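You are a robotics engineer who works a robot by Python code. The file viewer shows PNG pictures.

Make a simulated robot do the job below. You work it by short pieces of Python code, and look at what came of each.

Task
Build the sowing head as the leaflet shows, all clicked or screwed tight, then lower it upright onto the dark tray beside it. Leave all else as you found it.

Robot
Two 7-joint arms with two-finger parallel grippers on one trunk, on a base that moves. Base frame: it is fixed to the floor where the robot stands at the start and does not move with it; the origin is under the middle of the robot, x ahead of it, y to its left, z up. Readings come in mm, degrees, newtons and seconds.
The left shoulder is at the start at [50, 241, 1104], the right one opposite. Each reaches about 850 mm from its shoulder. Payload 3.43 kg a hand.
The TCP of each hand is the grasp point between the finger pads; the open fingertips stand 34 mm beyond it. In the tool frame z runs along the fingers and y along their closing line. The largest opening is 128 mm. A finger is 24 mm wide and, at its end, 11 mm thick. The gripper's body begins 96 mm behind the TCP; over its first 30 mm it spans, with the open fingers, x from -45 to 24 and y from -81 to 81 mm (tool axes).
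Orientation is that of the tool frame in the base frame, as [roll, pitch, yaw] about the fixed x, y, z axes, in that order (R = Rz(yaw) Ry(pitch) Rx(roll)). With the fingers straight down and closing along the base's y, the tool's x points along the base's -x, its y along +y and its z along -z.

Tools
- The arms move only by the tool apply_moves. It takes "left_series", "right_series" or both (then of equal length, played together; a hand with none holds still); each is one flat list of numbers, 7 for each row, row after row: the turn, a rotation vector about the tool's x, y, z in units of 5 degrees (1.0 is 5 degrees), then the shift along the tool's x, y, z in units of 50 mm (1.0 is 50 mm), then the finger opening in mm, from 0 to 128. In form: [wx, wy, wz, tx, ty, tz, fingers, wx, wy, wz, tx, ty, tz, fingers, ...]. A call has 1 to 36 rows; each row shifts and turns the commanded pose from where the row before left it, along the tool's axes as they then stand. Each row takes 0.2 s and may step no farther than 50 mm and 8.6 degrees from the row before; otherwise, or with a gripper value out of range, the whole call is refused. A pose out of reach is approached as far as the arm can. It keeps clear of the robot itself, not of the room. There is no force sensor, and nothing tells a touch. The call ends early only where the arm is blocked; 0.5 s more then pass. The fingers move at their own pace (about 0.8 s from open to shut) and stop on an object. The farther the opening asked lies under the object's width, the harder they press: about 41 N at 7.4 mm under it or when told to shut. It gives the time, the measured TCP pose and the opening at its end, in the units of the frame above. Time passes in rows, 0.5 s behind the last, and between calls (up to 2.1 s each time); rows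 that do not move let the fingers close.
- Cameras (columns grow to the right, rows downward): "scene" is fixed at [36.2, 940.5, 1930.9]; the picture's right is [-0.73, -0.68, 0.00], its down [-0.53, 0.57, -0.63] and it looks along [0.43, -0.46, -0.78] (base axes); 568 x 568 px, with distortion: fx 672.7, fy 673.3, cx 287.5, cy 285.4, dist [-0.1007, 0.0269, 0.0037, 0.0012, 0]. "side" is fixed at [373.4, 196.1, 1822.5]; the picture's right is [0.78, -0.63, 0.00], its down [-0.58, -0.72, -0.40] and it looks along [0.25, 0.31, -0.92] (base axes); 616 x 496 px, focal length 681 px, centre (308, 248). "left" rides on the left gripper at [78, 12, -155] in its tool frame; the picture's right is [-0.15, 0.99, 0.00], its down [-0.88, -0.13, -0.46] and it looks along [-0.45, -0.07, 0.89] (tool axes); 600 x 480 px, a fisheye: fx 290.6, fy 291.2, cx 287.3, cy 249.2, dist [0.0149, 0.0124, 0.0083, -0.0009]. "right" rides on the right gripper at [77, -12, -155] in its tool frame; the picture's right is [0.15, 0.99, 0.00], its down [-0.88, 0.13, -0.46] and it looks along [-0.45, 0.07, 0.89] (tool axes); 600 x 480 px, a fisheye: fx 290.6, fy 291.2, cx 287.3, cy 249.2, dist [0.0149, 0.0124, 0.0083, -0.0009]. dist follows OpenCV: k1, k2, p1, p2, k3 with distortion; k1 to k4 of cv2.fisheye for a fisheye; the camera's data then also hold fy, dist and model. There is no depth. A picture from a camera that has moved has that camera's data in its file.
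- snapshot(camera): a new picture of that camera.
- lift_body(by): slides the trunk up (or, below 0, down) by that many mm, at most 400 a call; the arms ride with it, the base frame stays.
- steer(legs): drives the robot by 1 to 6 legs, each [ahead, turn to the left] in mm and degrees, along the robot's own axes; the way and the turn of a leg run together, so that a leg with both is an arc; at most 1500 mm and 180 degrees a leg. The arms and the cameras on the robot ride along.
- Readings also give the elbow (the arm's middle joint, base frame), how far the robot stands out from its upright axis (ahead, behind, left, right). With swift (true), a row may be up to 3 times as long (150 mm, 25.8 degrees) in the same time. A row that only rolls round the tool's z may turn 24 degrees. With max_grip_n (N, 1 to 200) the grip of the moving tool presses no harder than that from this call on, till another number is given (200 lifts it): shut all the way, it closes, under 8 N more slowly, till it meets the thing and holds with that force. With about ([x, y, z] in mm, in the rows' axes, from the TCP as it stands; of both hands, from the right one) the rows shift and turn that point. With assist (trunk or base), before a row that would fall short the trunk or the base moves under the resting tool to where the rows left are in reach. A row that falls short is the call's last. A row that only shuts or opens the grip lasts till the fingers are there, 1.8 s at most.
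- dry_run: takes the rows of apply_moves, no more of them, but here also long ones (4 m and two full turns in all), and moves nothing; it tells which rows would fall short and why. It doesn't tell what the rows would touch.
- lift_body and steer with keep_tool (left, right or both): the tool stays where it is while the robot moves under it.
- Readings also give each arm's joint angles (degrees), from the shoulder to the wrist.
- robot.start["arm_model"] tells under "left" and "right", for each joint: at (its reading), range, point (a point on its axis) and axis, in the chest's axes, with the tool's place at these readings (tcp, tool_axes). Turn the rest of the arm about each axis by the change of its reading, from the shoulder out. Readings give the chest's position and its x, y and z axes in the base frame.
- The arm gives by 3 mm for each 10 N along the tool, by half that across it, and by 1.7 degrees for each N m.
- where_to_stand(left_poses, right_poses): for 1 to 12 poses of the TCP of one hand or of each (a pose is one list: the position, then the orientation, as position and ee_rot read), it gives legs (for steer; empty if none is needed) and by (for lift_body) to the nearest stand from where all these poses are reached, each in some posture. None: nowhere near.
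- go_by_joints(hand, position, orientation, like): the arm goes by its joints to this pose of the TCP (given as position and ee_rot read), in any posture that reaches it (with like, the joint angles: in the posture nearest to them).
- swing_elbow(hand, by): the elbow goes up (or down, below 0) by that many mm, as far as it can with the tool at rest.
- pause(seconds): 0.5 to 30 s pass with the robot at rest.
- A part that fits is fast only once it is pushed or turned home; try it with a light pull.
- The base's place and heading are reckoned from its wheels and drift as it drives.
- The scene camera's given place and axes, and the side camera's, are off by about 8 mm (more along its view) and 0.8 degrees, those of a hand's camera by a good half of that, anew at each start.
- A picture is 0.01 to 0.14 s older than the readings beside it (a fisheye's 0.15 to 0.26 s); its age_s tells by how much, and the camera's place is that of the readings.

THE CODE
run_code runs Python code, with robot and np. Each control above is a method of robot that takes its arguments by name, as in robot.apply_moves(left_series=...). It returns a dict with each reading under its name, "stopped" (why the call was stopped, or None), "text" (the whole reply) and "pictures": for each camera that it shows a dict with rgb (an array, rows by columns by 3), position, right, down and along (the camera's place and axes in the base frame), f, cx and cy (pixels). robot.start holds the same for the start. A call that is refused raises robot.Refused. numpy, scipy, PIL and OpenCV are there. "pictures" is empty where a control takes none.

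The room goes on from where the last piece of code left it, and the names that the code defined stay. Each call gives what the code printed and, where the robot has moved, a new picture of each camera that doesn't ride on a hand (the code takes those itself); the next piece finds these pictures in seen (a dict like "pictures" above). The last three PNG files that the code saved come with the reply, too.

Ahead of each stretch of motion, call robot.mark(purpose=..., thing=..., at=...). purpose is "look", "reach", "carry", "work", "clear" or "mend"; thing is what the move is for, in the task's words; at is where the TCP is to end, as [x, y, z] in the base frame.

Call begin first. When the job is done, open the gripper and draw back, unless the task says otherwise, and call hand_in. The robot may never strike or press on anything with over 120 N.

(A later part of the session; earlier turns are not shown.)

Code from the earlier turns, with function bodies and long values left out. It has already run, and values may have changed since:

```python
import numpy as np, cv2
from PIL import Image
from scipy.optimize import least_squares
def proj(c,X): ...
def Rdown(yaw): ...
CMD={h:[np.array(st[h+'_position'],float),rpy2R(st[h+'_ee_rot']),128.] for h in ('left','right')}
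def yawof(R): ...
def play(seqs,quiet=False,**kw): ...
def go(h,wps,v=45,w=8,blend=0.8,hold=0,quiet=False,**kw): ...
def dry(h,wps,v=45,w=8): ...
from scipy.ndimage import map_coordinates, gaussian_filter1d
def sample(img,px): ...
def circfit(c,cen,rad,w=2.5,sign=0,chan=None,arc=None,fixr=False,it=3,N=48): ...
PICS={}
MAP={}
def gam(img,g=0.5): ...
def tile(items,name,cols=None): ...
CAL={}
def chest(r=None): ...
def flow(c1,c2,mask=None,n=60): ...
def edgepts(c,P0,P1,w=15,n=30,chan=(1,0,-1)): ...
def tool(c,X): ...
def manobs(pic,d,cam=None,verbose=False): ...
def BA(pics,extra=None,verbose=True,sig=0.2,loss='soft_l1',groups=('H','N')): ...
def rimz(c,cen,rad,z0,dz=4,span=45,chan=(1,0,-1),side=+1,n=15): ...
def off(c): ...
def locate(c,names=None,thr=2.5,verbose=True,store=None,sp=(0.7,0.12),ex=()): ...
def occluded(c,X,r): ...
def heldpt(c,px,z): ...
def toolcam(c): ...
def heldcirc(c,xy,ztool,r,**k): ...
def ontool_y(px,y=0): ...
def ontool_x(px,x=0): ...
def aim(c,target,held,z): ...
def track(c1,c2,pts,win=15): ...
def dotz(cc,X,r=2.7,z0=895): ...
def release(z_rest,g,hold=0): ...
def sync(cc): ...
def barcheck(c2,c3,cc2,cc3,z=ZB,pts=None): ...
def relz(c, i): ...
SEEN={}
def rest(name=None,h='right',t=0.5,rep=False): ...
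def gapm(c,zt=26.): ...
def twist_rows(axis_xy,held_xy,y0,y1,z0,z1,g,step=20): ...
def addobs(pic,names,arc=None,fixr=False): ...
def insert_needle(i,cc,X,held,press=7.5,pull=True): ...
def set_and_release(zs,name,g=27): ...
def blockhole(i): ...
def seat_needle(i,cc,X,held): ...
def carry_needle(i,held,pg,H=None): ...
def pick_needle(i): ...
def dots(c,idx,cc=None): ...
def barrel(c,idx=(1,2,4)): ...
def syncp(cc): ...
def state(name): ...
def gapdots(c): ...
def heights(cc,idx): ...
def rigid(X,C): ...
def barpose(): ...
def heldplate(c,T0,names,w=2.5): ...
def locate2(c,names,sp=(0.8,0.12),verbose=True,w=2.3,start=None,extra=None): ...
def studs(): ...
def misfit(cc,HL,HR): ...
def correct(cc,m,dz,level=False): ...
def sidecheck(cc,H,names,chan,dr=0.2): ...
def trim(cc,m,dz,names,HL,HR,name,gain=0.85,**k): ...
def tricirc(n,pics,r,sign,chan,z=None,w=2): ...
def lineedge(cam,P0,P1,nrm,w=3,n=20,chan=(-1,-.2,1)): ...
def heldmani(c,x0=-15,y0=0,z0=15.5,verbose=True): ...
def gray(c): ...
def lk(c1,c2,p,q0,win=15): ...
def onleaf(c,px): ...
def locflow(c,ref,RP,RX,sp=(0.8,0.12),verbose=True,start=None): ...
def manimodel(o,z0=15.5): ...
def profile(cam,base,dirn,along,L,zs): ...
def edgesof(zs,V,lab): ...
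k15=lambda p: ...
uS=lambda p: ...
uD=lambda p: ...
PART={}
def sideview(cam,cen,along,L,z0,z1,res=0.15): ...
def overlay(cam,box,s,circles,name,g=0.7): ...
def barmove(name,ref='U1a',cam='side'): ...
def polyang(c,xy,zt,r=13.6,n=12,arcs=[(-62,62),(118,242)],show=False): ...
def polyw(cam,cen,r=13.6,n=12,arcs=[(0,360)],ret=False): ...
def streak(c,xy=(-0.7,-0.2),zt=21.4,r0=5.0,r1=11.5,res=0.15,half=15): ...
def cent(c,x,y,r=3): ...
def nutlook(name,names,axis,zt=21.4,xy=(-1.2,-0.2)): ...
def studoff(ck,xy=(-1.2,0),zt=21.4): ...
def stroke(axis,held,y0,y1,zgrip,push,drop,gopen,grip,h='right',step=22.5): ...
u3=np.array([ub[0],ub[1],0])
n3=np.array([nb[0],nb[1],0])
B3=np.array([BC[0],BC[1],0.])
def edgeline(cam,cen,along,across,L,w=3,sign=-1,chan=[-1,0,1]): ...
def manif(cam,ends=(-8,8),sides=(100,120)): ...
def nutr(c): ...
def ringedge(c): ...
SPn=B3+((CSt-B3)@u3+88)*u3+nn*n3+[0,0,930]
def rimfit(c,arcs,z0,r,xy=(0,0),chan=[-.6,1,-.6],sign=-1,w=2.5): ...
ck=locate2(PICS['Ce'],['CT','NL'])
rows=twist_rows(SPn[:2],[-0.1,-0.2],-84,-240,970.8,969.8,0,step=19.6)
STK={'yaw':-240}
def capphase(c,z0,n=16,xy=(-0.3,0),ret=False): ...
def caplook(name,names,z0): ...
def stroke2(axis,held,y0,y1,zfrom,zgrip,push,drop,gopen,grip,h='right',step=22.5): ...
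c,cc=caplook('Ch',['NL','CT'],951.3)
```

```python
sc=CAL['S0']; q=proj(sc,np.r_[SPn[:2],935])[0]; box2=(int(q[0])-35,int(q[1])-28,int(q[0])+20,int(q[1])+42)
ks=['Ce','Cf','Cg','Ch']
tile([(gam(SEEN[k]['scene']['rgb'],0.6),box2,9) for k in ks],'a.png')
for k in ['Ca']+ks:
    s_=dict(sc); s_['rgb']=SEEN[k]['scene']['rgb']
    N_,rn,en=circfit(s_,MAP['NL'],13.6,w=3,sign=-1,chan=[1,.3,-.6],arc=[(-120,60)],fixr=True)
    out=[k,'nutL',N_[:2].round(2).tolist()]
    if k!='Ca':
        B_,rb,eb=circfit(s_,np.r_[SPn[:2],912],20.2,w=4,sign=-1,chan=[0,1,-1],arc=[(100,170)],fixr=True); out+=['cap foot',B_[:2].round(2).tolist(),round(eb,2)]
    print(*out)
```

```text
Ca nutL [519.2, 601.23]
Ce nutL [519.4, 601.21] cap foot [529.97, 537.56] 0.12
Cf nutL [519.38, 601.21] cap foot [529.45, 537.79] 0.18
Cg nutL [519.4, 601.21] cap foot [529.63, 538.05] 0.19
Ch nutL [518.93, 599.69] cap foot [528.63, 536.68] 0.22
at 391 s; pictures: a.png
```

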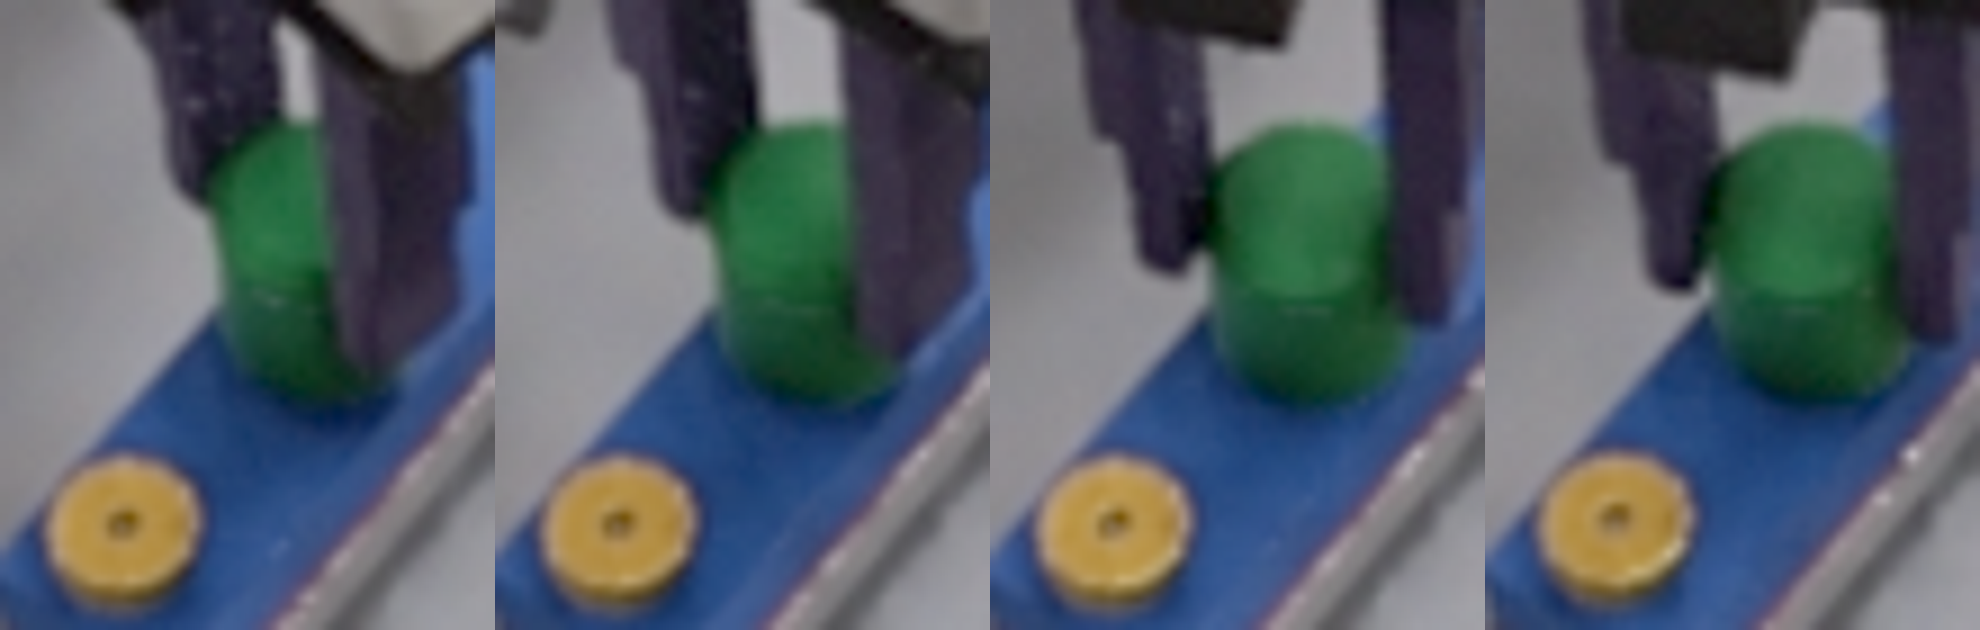

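```python
def capheight(k):
    s_=dict(CAL['S0']); s_['rgb']=SEEN[k]['scene']['rgb']
    N_,rn,en=circfit(s_,MAP['NL'],13.6,w=3,sign=-1,chan=[1,.3,-.6],arc=[(-130,50)],fixr=True)
    ax=N_-63.9*u3; d=ax[:2]-s_['position'][:2]; k_=np.linalg.norm(d)/(s_['position'][2]-950); d/=np.linalg.norm(d); a0=np.degrees(np.arctan2(d[1],d[0]))
    T_,_,et=circfit(s_,np.r_[ax[:2],957.],16.3,w=5,sign=-1,chan=[-1,.3,-.6*0],arc=[(a0-25,a0+35)],fixr=True,N=144) if False else circfit(s_,np.r_[ax[:2],957.],16.3,w=5,sign=1,chan=[.6,0,.4],arc=[(a0-20,a0+30)],fixr=True,N=144)
    B_,_,eb=circfit(s_,np.r_[ax[:2],912.],20.2,w=4,sign=-1,chan=[0,1,-1],arc=[(a0+180-35,a0+180+35)],fixr=True,N=144)
    return round(957+(T_-ax)[:2]@d/k_,2),round(912+(B_-ax)[:2]@d/k_,2),N_[:2].round(2).tolist()
for k in ks: print(k,capheight(k))
```

```text
Ce (np.float64(960.48), np.float64(913.42), [519.42, 601.1])
Cf (np.float64(958.87), np.float64(912.9), [519.39, 601.13])
Cg (np.float64(957.31), np.float64(913.03), [519.37, 601.11])
Ch (np.float64(956.36), np.float64(912.39), [519.04, 599.78])
at 391 s; pictures: none, as the robot has not moved
```

```python
def rewind(axis,y0,zfrom,zgrip,gopen,cur,h='right',step=23.5):
    CMD[h][0]=np.array(cur,float); p,R,g=CMD[h]; ycur=STK['yaw']
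    q=np.r_[p[:2],zfrom]
    rows=[(q,R,g)] if abs(zfrom-p[2])>0.8 else []
    q=rows[-1][0] if rows else p
    rows+=[(q,R,gopen)]
    n=int(np.ceil(abs(y0-ycur)/step)); e=np.r_[axis[:2],zgrip]
    for k in range(1,n+1): rows.append((q+(e-q)*min(1,k/max(4,n*0.6)),Rdown(ycur+(y0-ycur)*k/n),gopen))
    play({h:rows},quiet=True); STK['yaw']=y0
def turn(cc,axis,y1,push,drop,grip,step=22.5,tol=0.8,h='right'):
    """centre if needed, grip, turn clockwise to y1"""
    syncp(cc); p,R,g=CMD[h]; d=tool(cc,axis)[:2]; rows=[]; y0=STK['yaw']
    if np.hypot(*d)>tol: p=np.r_[axis[:2],p[2]]; rows=[(p,R,g)]; d=np.zeros(2)
    rows+=[(p,R,0)]
    if push: rows+=[(p-[0,0,push],R,0)]
    rows+=twist_rows(axis[:2],d,y0,y1,p[2]-push,p[2]-push-drop,0,step=step)
    play({h:rows},max_grip_n=grip,quiet=True); STK['yaw']=y1
rewind(SPn,75,cc['P'][0][2],963.5,49,cc['P'][0])
c,cc=caplook('Ci',['NL','CT'],952)
print(capheight('Ci'))
```

```text
right t=395.3 p=[527.9 537.6 962.5] err=[-1.4 -1.2 -1. ] rerr=[-0.14, 0.24, -0.0] g=49.3 q=[101, 3, -97, 103, -80, 82, -149] 
Ci ['NL', 'CT'] TCP [527.62, 539.69, 963.24] yaw 75.0 cmd z 963.5 axis [0.36, -1.96] far [0.16, -2.01] near [-0.47, -1.66] rim z 953.1 phase (10.8, 0.15) (8.8, 0.14) bar [([-0.1, -1.6], 0.97), ([0.1, -1.7], 0.99), ([0.1, -1.8], 0.99)]
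(np.float64(963.47), np.float64(904.6), [519.1, 599.8])
at 395 s; pictures: scene, side
```

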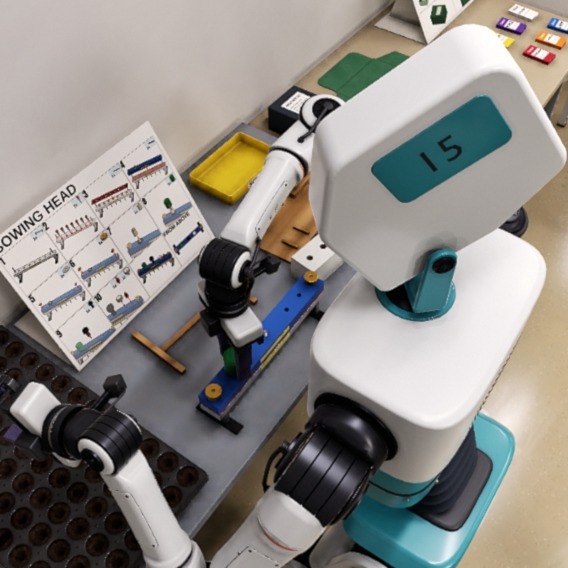

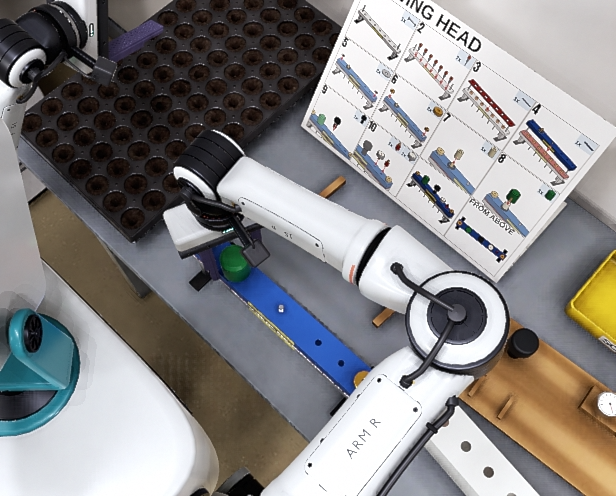

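```python
turn(cc,SPn,-229,1.0,1.0,14,step=19)
c,cc=caplook('Cj',['NL','CT'],952)
print(capheight('Cj'))
tile([(gam(PICS[k]['rgb'],0.7),(255,185,335,290),9) for k in ['Ci','Cj']],'a.png')
```

```text
right t=400.8 p=[528.9 538.3 962.5] err=[-0.4 -0.5  1.3] rerr=[-0.05, 0.22, -0.4] g=39.8 q=[131, -8, -124, 103, -48, 51, 140] 
Cj ['CT'] TCP [530.01, 538.91, 961.9] yaw 130.6 cmd z 961.2 axis [-0.36, 0.57] far [-0.03, -0.11] near [-0.77, 0.02] rim z 952.1 phase (10.1, 0.12) (10.1, 0.18) bar [([-0.0, -1.7], 0.98), ([6.9, -3.9], 0.51), ([-7.5, 0.9], 0.05)]
(np.float64(955.76), np.float64(911.74), [518.96, 599.71])
at 401 s; pictures: scene, side, a.png
```

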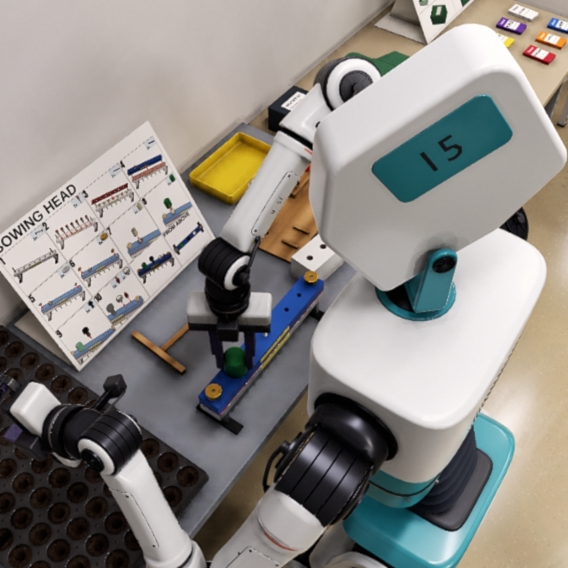

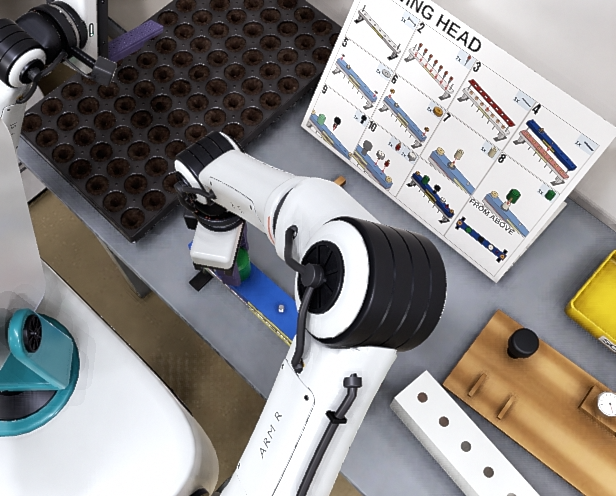

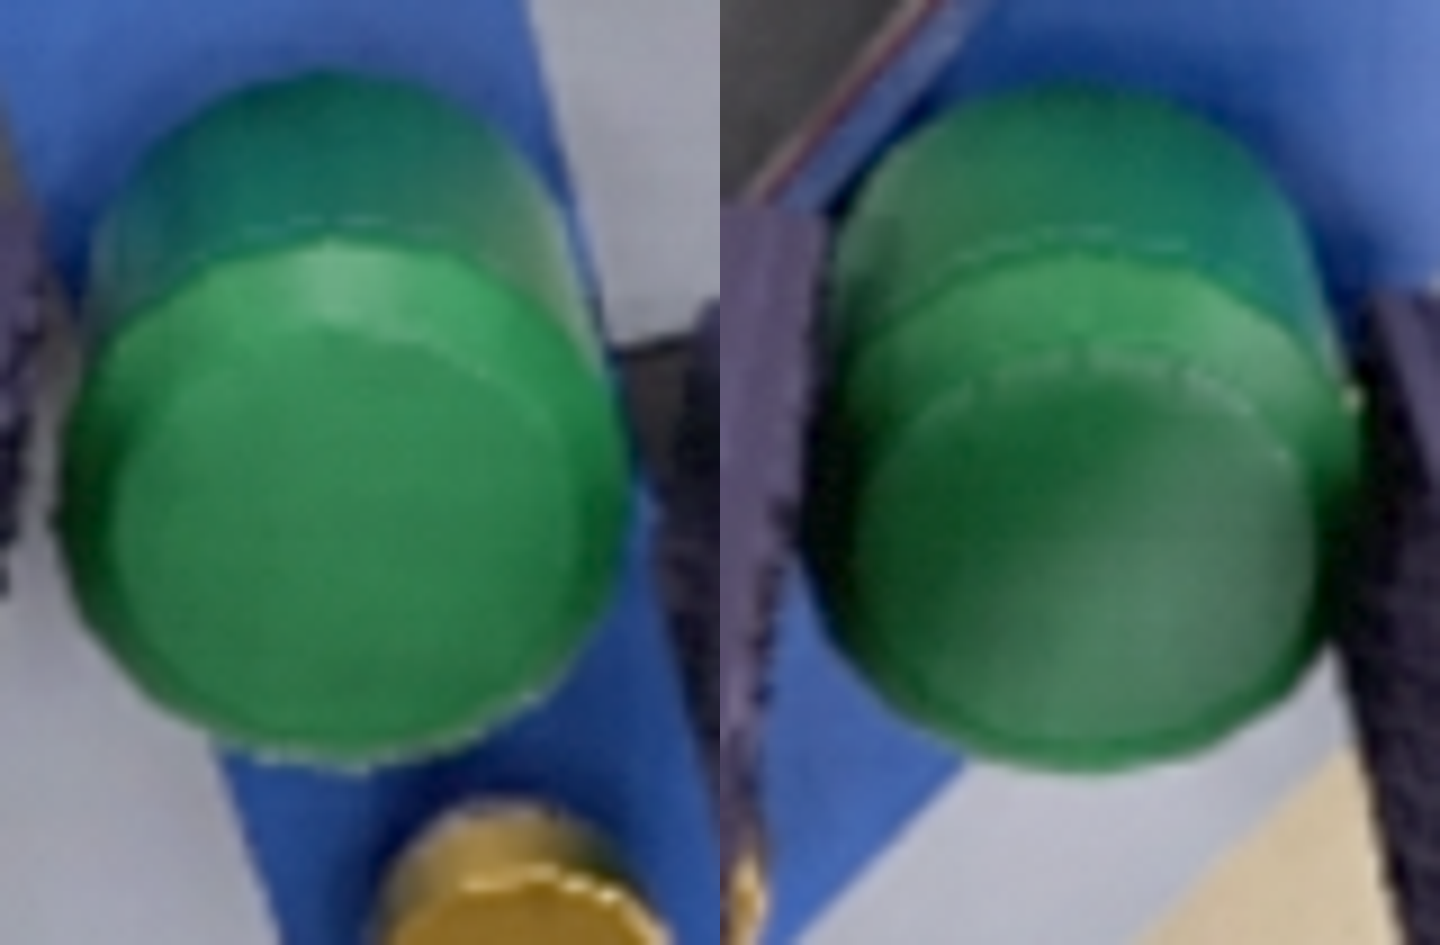

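```python
rewind(SPn,-4,cc['P'][0][2],962.5,49,cc['P'][0])
c,cc=caplook('Ck',['NL','CT'],951.5)
turn(cc,SPn,-178,1.0,0.5,14,step=19.4)
c,cc=caplook('Cl',['NL','CT'],951.3)
print(capheight('Ck'),capheight('Cl'))
tile([(gam(PICS[k]['rgb'],0.7),(255,185,335,290),9) for k in ['Ck','Cl']],'a.png')
```

```text
right t=404.4 p=[529.3 537.2 959. ] err=[ 0.  -1.6 -3.5] rerr=[0.1, -0.01, -0.1] g=49.2 q=[105, 2, -102, 103, -77, 76, -70] 
Ck ['NL', 'CT'] TCP [528.59, 539.98, 959.63] yaw -4.2 cmd z 962.5 axis [-0.72, -1.19] far [0.06, -0.77] near [-0.78, -0.42] rim z 950.7 phase (10.3, 0.17) (-10.5, 0.13) bar [([-0.1, -1.6], 0.97), ([0.1, -1.6], 0.99), ([0.2, -1.8], 0.98)]
right t=408.5 p=[528.6 537.  959.6] err=[-0.7 -1.8  1.5] rerr=[0.19, 0.31, 0.4] g=40.4 q=[122, -3, -116, 103, -60, 60, 96] 
Cl ['NL', 'CT'] TCP [529.27, 539.23, 959.13] yaw -177.5 cmd z 958.1 axis [0.1, 0.53] far [0.9, -0.2] near [-0.1, 0.19] rim z 950.7 phase (2.1, 0.15) (-0.3, 0.08) bar [([0.2, -1.7], 0.98), ([0.2, -1.6], 0.99), ([2.3, -8.2], 0.41)]
(np.float64(955.39), np.float64(911.3), [519.27, 599.71]) (np.float64(954.73), np.float64(911.26), [519.66, 599.81])
at 409 s; pictures: scene, side, a.png
```

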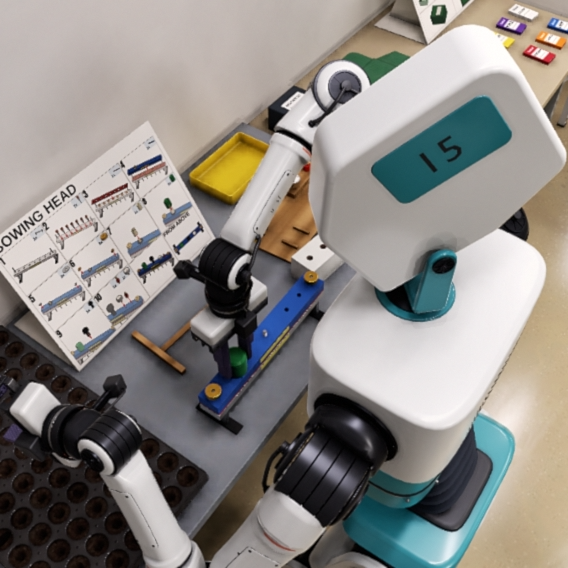

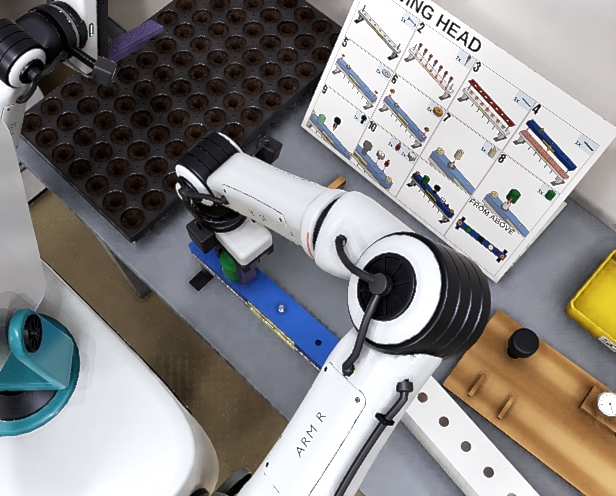

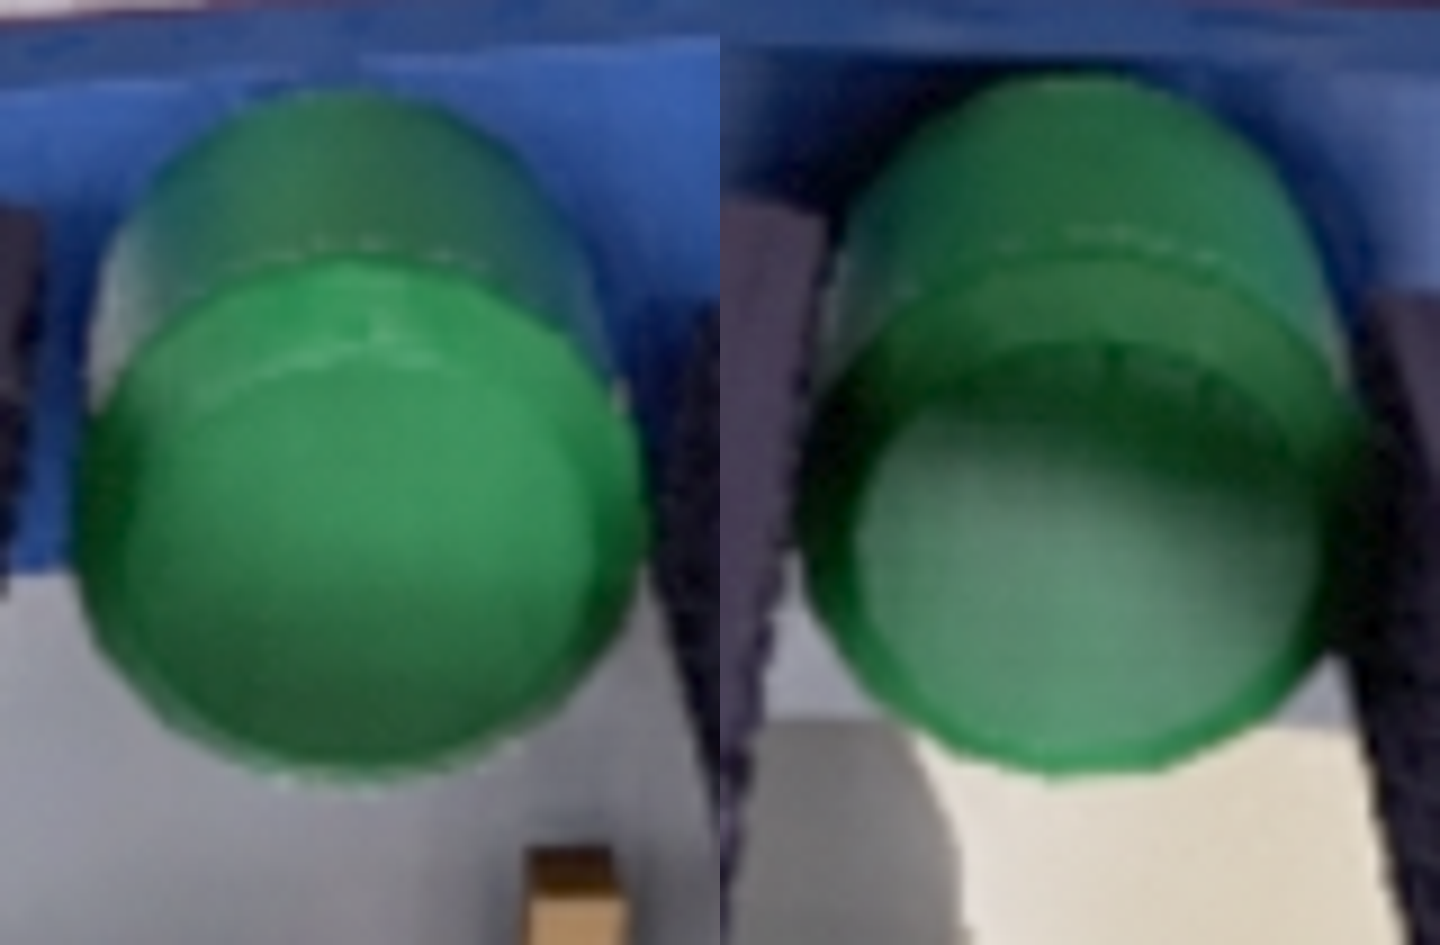

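```python
CMD['right'][0][:2]=cc['P'][0][:2]
robot.mark(purpose='work',thing='green cap: tighten',at=cc['P'][0].round(1).tolist())
p,R,g=CMD['right']
rows=[(p,R,0),(p,R,0),(np.r_[p[:2],956.5],R,0)]+twist_rows(SPn[:2],[0.1,0.3],-178,-196,956.5,956.5,0,step=4.5)
play({'right':rows},max_grip_n=200,quiet=True); STK['yaw']=-196
c,cc=caplook('Cm',['NL','CT'],950.7); print(capheight('Cm'))
tile([(gam(PICS[k]['rgb'],0.7),(255,185,335,290),9) for k in ['Cl','Cm']],'a.png')
```

```text
right t=410.8 p=[528.4 537.1 959.3] err=[-0.8 -2.   2.8] rerr=[0.29, -0.08, 1.4] g=39.3 q=[125, -5, -119, 103, -57, 56, 111] 
Cm ['NL', 'CT'] TCP [529.23, 539.25, 959.07] yaw 165.7 cmd z 956.5 axis [0.13, 0.6] far [0.48, -0.08] near [-0.01, 0.86] rim z 950.5 phase (-2.2, 0.17) (-1.5, 0.13) bar [([0.1, -1.7], 0.98), ([-4.3, 84.4], 0.0), ([5.5, 11.4], 0.32)]
(np.float64(954.92), np.float64(911.32), [519.67, 599.84])
at 411 s; pictures: scene, side, a.png
```

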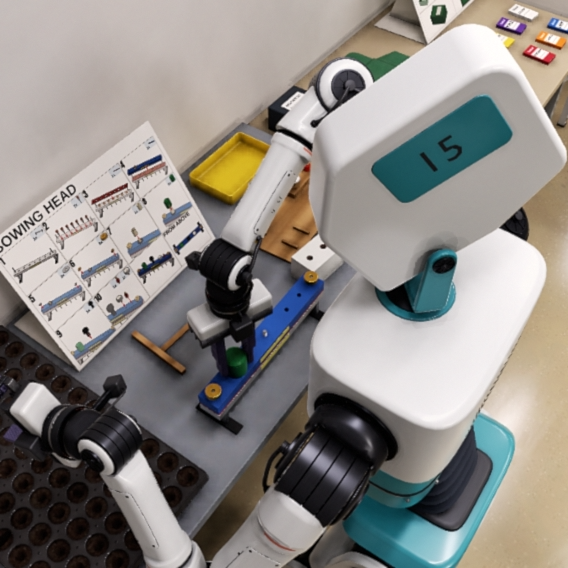

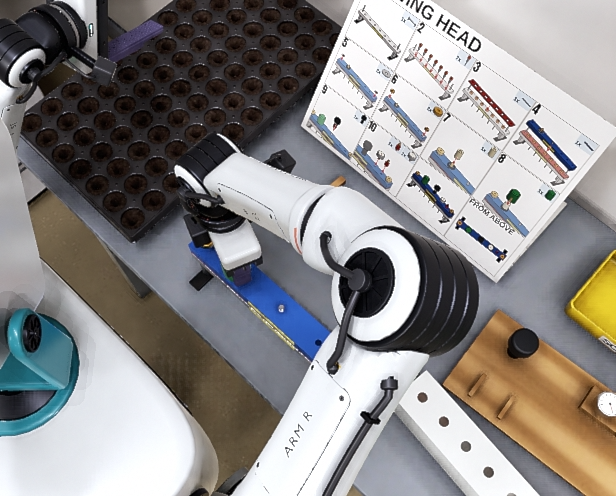

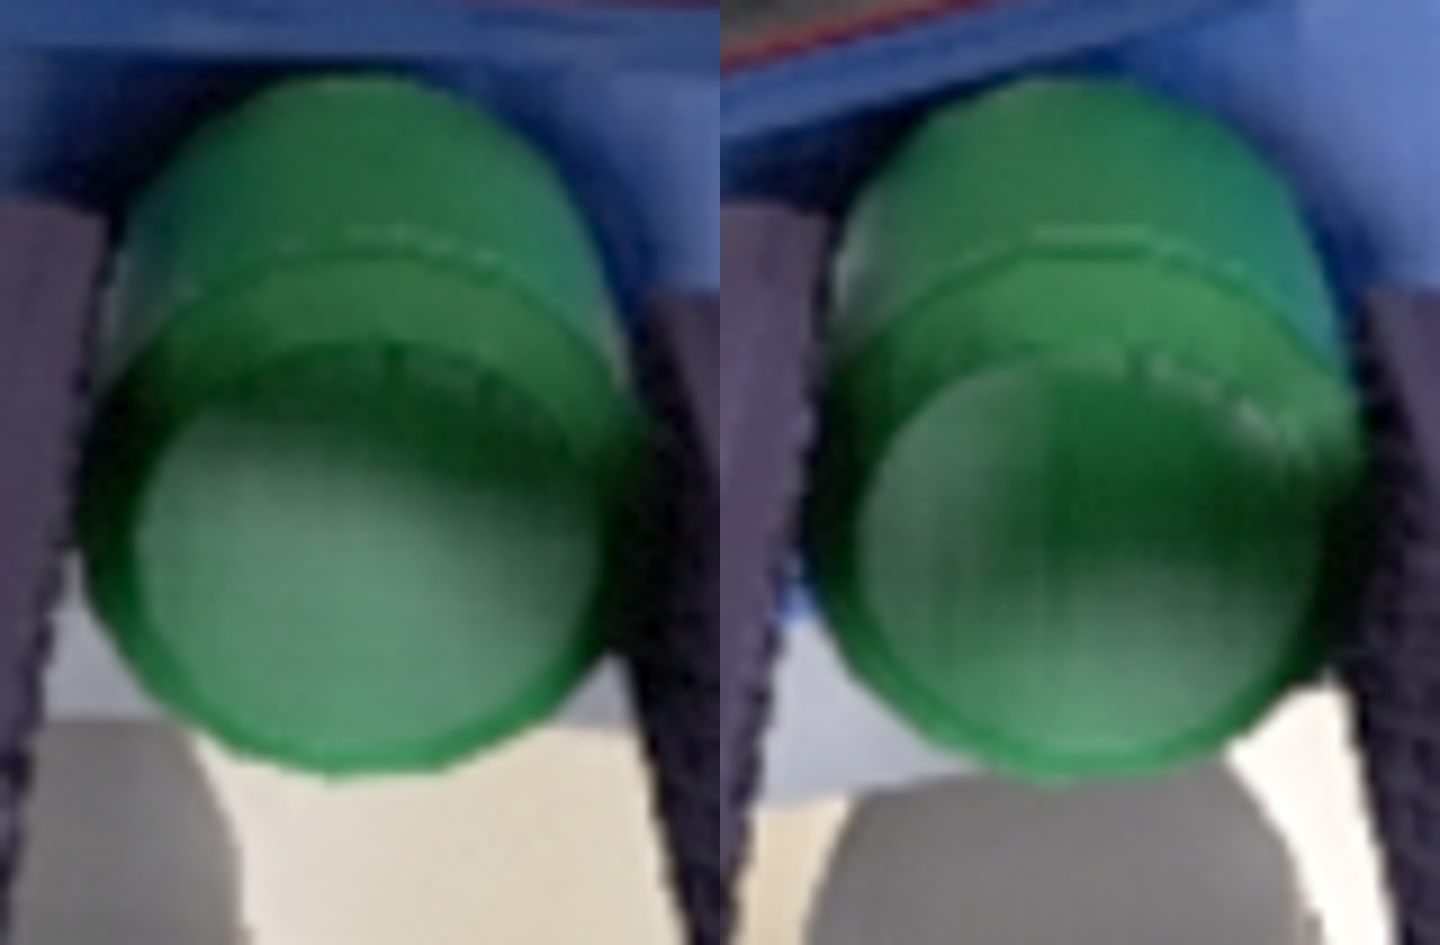

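```python
KN=PART['KN']; cams={}
for k,names in [('U1a',['U1','U2','O3']),('U2a',['U2','O3','O4']),('Fa',['O1','O2','O3','O4']),('Ca',['O1','O2','O3','O4','O5']),('U1d',['O1','O2','O3','O4'])]:
    cams[k]=locate2(PICS[k],names,verbose=False)
ims=[]
for k,ck in cams.items():
    d=KN-ck['position']; d[2]=0; d/=np.linalg.norm(d); al=np.array([d[1],-d[0],0])
    q=proj(ck,[KN-[0,0,25]])[0]; box=(int(q[0])-40,int(q[1])-40,int(q[0])+40,int(q[1])+40)
    ims.append(np.array(overlay(ck,box,5,[(KN,15,(255,0,0)),(KN-[0,0,4],19,(255,255,0)),(np.r_[KN[:2],862],19,(0,255,0)),(np.r_[KN[:2],828],9.5,(0,255,255))],None,g=0.5)))
Image.fromarray(np.hstack(ims)).save('a.png')
```

```text
at 411 s; pictures: a.png
```

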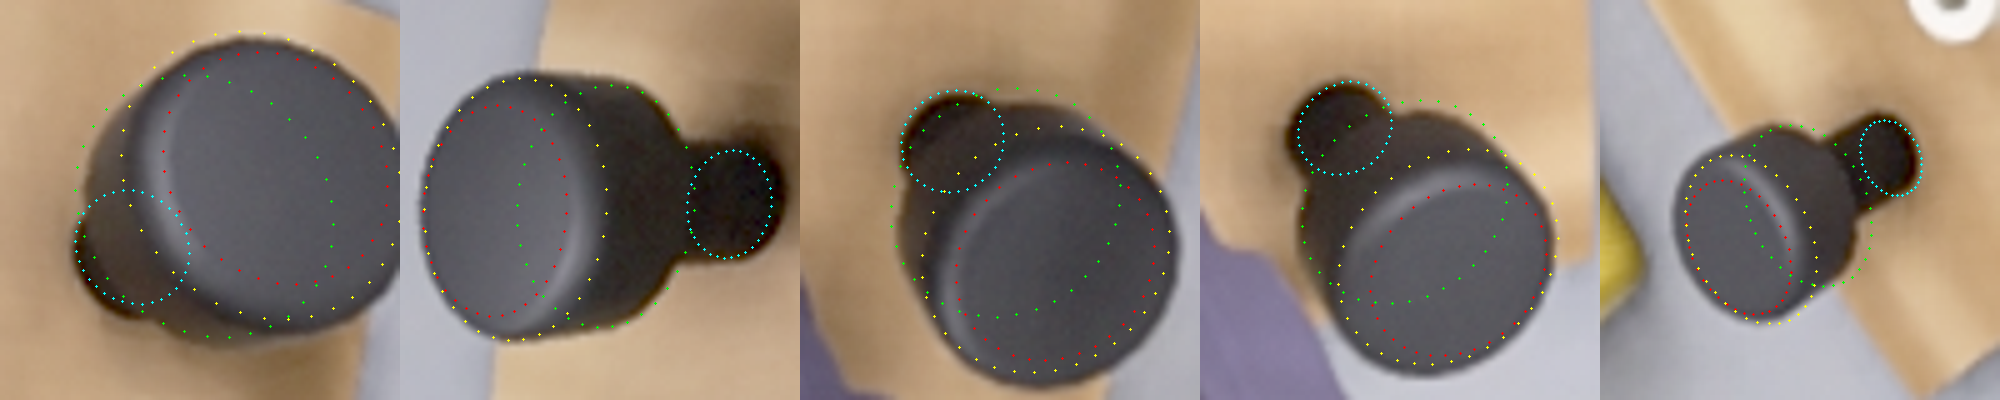

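```python
CMD['right'][0]=cc['P'][0]+[0,-1.7,0]
p,R,g=CMD['right']
robot.mark(purpose='clear',thing='green cap',at=(p+[0,0,45]).round(1).tolist())
play({'right':[(p,R,50)]},quiet=True)
KN=np.array([784.7,204.7,888.]); RU=Rdown(-40)
wps=[(p+[0,0,48],Rdown(-190),50,25),((650,380,1005),Rdown(-115),50),((KN[0]-10,KN[1]+12,965),Rdown(-50),50),((KN[0],KN[1],936),RU,50,25)]
print(dry('right',wps,v=48,w=8.4))
robot.mark(purpose='reach',thing='black knob',at=[KN[0],KN[1],897])
go('right',wps,v=48,w=8.4)
c=rest('Ka',rep=True)
cc=locate2(c,['O1','O2','O3','O4','O5']); print(cc['P'][0], tool(cc,KN)); cams['Ka']=cc
overlay(cc,(200,130,400,330),5,[(KN,15.5,(255,0,0)),(KN-[0,0,4],19.3,(255,255,0)),(np.r_[KN[:2],863],19.3,(0,255,0)),(np.r_[KN[:2],828],10,(0,255,255))],'a.png',g=0.6)
```

```text
every row is in reach
right t=416.4 p=[785.6 201.6 934.3] err=[ 0.9 -3.1 -1.7] rerr=[0.04, 0.36, 0.1] g=50.4 q=[103, 45, -113, 80, -78, 79, -100] 
right t=416.9 p=[785.7 201.4 934.1] err=[ 1.  -3.3 -1.9] rerr=[-0.02, 0.28, 0.0] g=50.4 q=[103, 45, -113, 80, -78, 79, -100] 
loc2 d [-0.05, 0.45, 0.42, -0.0, 0.03, 0.01] {'O1': [0.0, 0.0], 'O2': [0.0, -0.1], 'O3': [-0.0, -0.0], 'O4': [0.0, 0.0], 'O5': [-0.0, 0.0]} rejected [] extra rms 
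[785.3 202.2 934.2] [ 1.9  1.7 46.2]
at 417 s; pictures: scene, side, a.png
```

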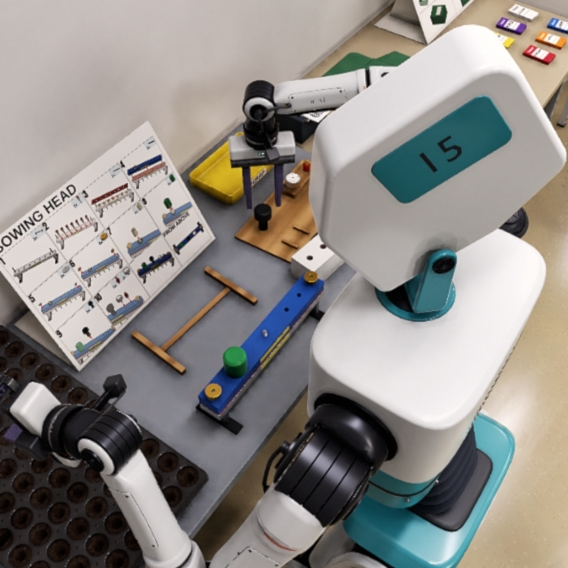

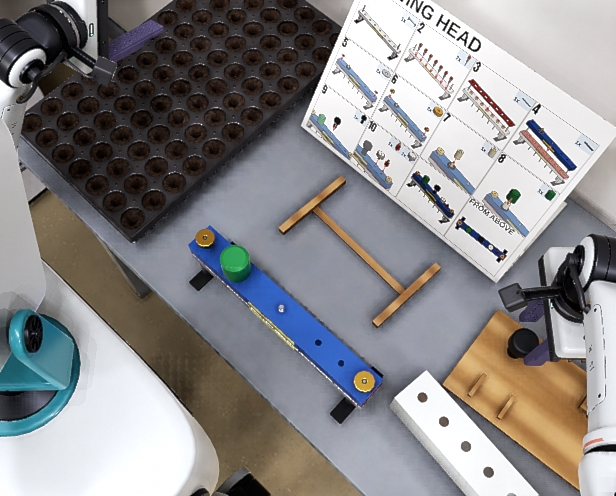

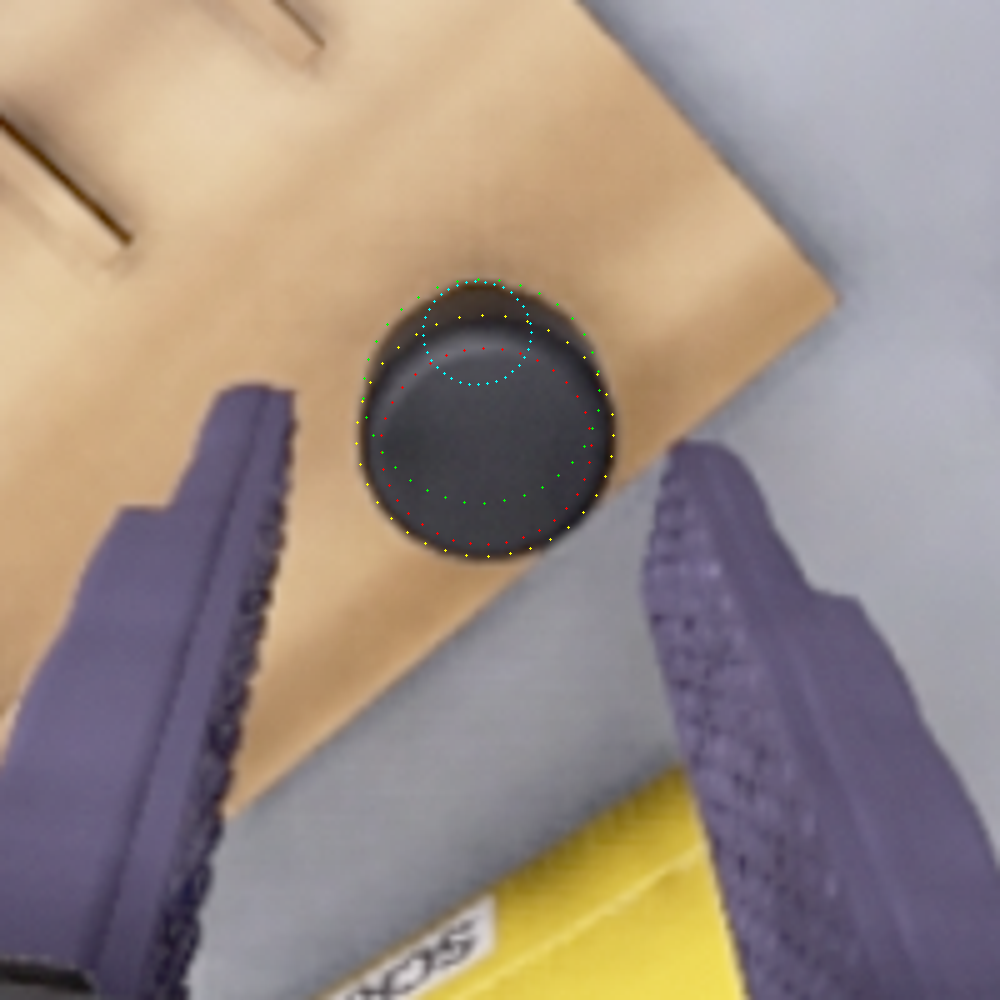

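```python
def silhouette(ck,cen,z,r,dz=3,w=3,chan=[.33,.34,.33],sign=1):
    d=np.array(cen,float)-ck['position']; d[2]=0; D=np.linalg.norm(d); d/=D; al=np.array([d[1],-d[0],0]); o=[]
    for s in (1,-1):
        a=np.arcsin(min(r/D,0.9)); e=s*al*np.cos(a)-d*np.sin(a)
        o.append(r+edgeline(ck,np.r_[cen[:2],z]+r*e,[0,0,1],e,dz,w=w,sign=sign,chan=chan))
    return al,(o[0]-o[1])/2/np.cos(a),(o[0]+o[1])/2
A=[];b=[]
for k,ck in cams.items():
    al,o,r_=silhouette(ck,KN,875,19.2); print(k,round(o,2),round(r_,2)); 
    if k!='U1d': A.append(al[:2]); b.append(o)
dxy=np.linalg.lstsq(np.array(A),np.array(b),rcond=None)[0]; print(dxy, np.array(A)@dxy-b)
KN=KN+np.r_[dxy,0]
syncp(cc)
t=np.r_[KN[:2],896.]
go('right',[(t+[0,0,26],None,50,12),(t,None,48,12)],quiet=True)
c=rest('Kb',rep=True)
cc=locate2(c,['O1','O2','O3']); d=tool(cc,KN); print(cc['P'][0], d)
overlay(cc,(235,185,355,305),8,[(KN,15.5,(255,0,0)),(KN-[0,0,4],19.2,(255,255,0)),(np.r_[KN[:2],863],19.2,(0,255,0)),(np.r_[KN[:2],828],10,(0,255,255))],'a.png',g=0.6)
```

```text
U1a 0.35 19.12
U2a 0.77 19.78
Fa -0.54 19.3
Ca 0.43 19.48
U1d 0.05 19.43
Ka -0.31 19.34
[0.7 0.1] [ 0.1 -0.1  0.1 -0.1 -0.1]
right t=418.9 p=[785.7 205.3 894.8] err=[ 0.3  0.5 -1.2] rerr=[0.35, 0.1, 0.1] g=48.3 q=[100, 44, -116, 79, -79, 73, -100] 
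loc2 d [-0.56, 0.3, 0.23, 0.0, 0.02, -0.02] {'O2': [-0.0, -0.0], 'O3': [0.0, 0.0]} rejected ['O1'] extra rms 
[784.7 206.9 895.4] [-1.9 -1.2  7.4]
at 419 s; pictures: scene, side, a.png
```

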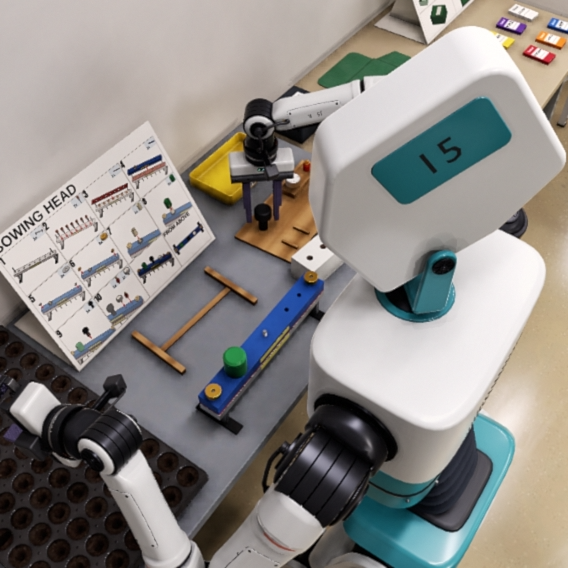

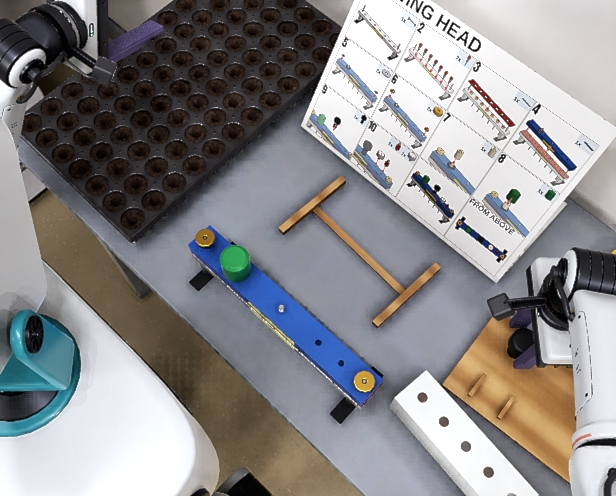

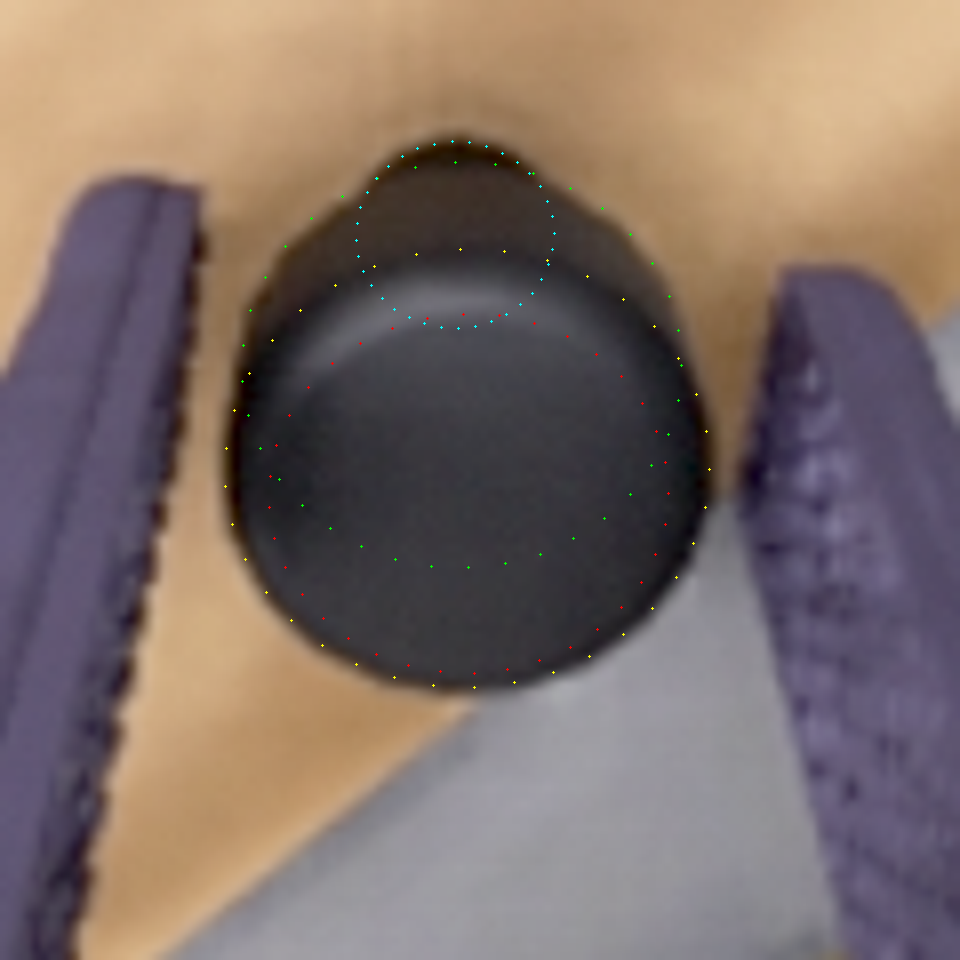

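```python
syncp(cc); p,R,g=CMD['right']; p=np.r_[KN[:2],p[2]]
play({'right':[(p,R,48),(p,R,48),(p,R,0)]},max_grip_n=200,quiet=True)
c=rest('Kc',rep=True)
cc=locate2(c,['O2','O3']); d=tool(cc,KN); print(cc['P'][0], d)
ZK=cc['P'][0][2]-828
def knobheld(c,zb,xy=(0,0)):
    bot=heldcirc(c,xy,zb,10.2,w=2.5,sign=1,arc=[(135,225)],fixr=True)
    top=heldcirc(c,xy,zb-56,19.35,w=2.5,sign=1,arc=[(-55,55)],fixr=True)
    return bot[0].round(2).tolist(),round(bot[2],2),top[0].round(2).tolist(),round(top[2],2)
print('Kb',knobheld(PICS['Kb'],67.4,(-1.9,-1.2)),'Kc',knobheld(c,ZK,d[:2]))
overlay(cc,(235,185,355,305),8,[(KN,15.5,(255,0,0)),(KN-[0,0,4],19.2,(255,255,0)),(np.r_[KN[:2],863],19.2,(0,255,0)),(np.r_[KN[:2],828],10,(0,255,255))],'a.png',g=0.6)
```

```text
right t=420.9 p=[786.1 204.  895.4] err=[ 0.7 -0.8 -0. ] rerr=[0.35, 0.1, 0.1] g=38.0 q=[100, 44, -116, 79, -79, 73, -100] 
loc2 d [-0.35, 0.38, 0.31, -0.01, 0.02, -0.03] {'O2': [0.0, -0.0], 'O3': [-0.0, 0.0]} rejected [] extra rms 
[785.4 204.7 895.3] [0.1 0.1 7.3]
Kb ([-1.79, -1.15, 67.4], 0.1, [-2.67, -1.14, 11.4], 0.09) Kc ([0.26, -0.32, 67.33], 0.07, [-0.74, -0.06, 11.33], 0.07)
at 421 s; pictures: scene, side, a.png
```

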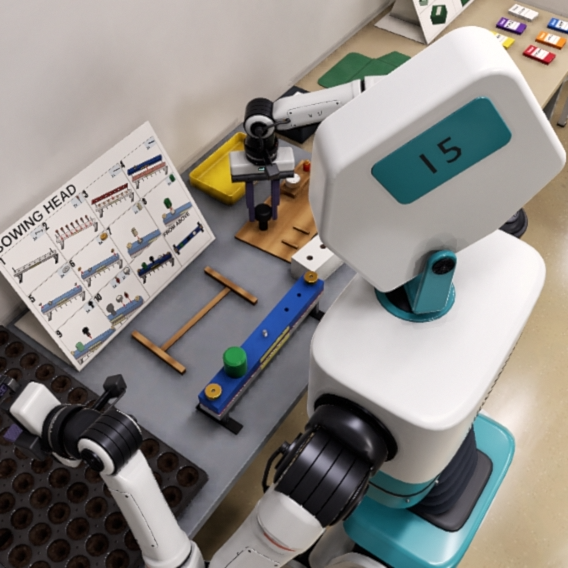

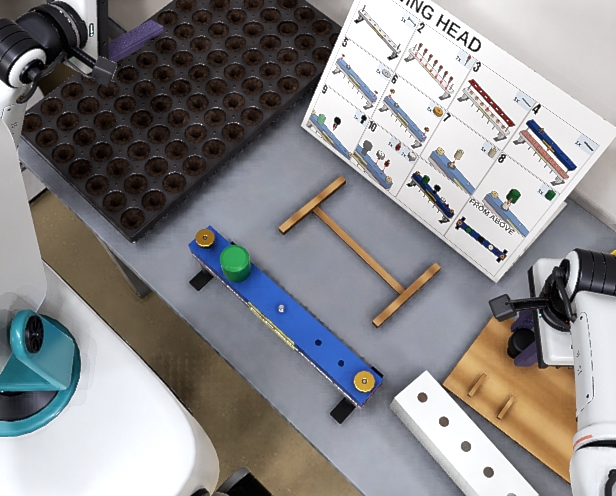

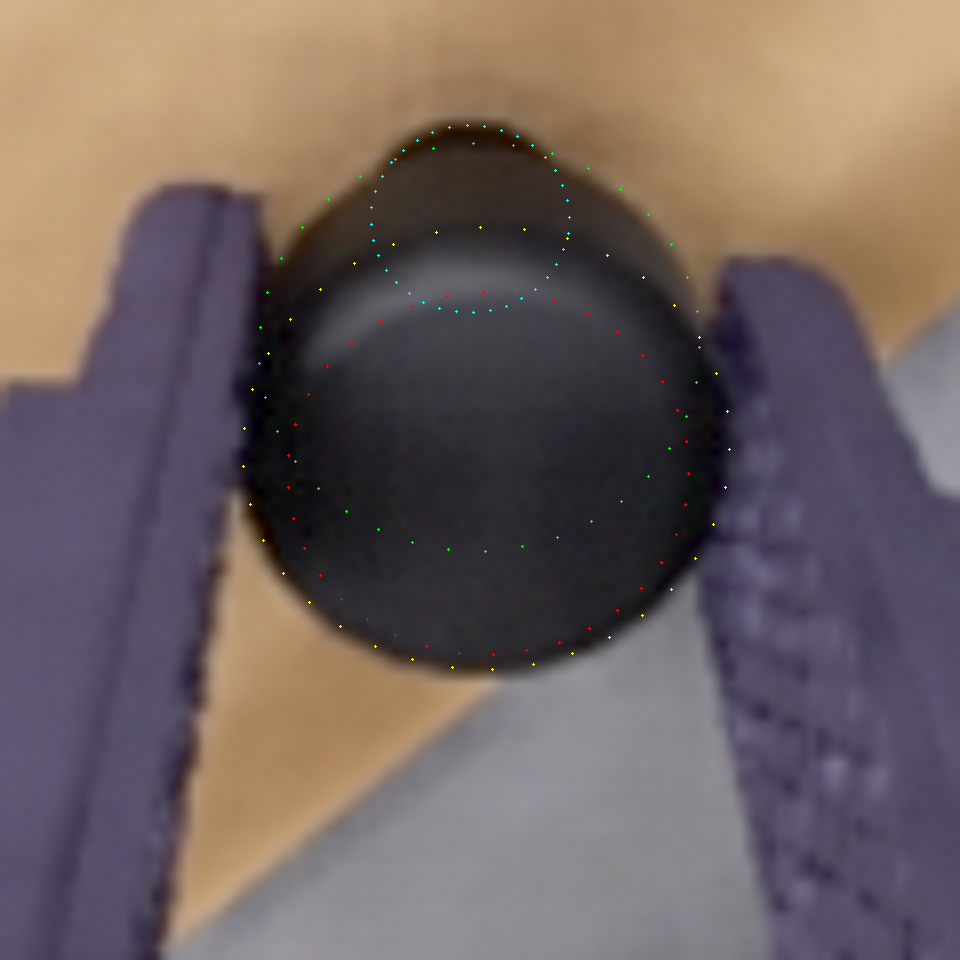

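```python
syncp(cc); p=CMD['right'][0].copy()
HK=np.array([0.15,-0.25,67.3])
for n in ['CT','M1','NL']: MAP[n]=MAP[n]+[0.1,-1.7,0]
SPn=SPn+[0.1,-1.7,0]
CTn=MAP['CT'].copy(); Y0=82; RC=Rdown(Y0)
hov=np.r_[CTn[:2],998.]
wps=[(p+[0,0,20],None,0,18),(p+[-14,14,90],Rdown(-25),0),((640,350,1012),Rdown(32),0),(hov+[6,-12,9],Rdown(Y0-6),0),(hov,RC,0,15)]
print(dry('right',wps,v=46,w=8.4))
robot.mark(purpose='carry',thing='black knob onto the centre stud',at=[CTn[0],CTn[1],980])
go('right',wps,v=46,w=8.4)
c=rest('Kd',rep=True)
cc=locate2(c,['M1']); print(cc['P'][0], tool(cc,CTn)); print(knobheld(c,67.3))
M2x,r2,e_=circfit(cc,MAP['M1']-42*u3,4.35,w=2.5,sign=1,chan=[0,.3,1]); NRx,rn,en=circfit(cc,MAP['M1']-82*u3+[0,0,15.4],13.6,w=3,sign=-1,chan=[1,.3,-.6])
print('rel',[(round((X-B3)@u3,2),round((X-B3)@n3,2)) for X in (MAP['NL'],MAP['CT'],MAP['M1'],M2x,NRx)],e_,en,r2,rn)
p,R=cc['P']
overlay(cc,(200,0,400,320),3,[(MAP['M1'],4.35,(255,0,0)),(M2x,r2,(255,0,0)),(NRx,rn,(255,0,0)),(CTn,4,(255,255,0)),(p+R@HK,10,(0,255,255))],'a.png',g=0.8)
```

```text
every row is in reach
right t=424.9 p=[541.9 449.3 999.6] err=[-0.2 -0.8  1.6] rerr=[0.33, 0.16, -0.2] g=38.0 q=[107, 20, -97, 116, -76, 82, -160] 
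right t=425.4 p=[541.9 449.4 999.5] err=[-0.2 -0.7  1.5] rerr=[0.23, 0.17, -0.2] g=38.0 q=[107, 20, -97, 116, -76, 82, -160] 
loc2 d [-0.48, 0.4, 0.01, 0.01, 0.01, -0.01] {'M1': [0.0, 0.0]} rejected [] extra rms 
[541.8 450.1 999.6] [ 0.3 -0.6 79.6]
([0.12, -0.41, 67.3], 0.07, [-0.57, -0.03, 11.3], 0.11)
rel [(np.float64(149.93), np.float64(1.65)), (np.float64(-1.97), np.float64(1.57)), (np.float64(-71.79), np.float64(1.14)), (np.float64(-113.5), np.float64(0.88)), (np.float64(-153.89), np.float64(0.09))] 0.07985456365748922 0.10953922037556119 4.456640285886644 13.52694331519373
at 425 s; pictures: scene, side, a.png
```

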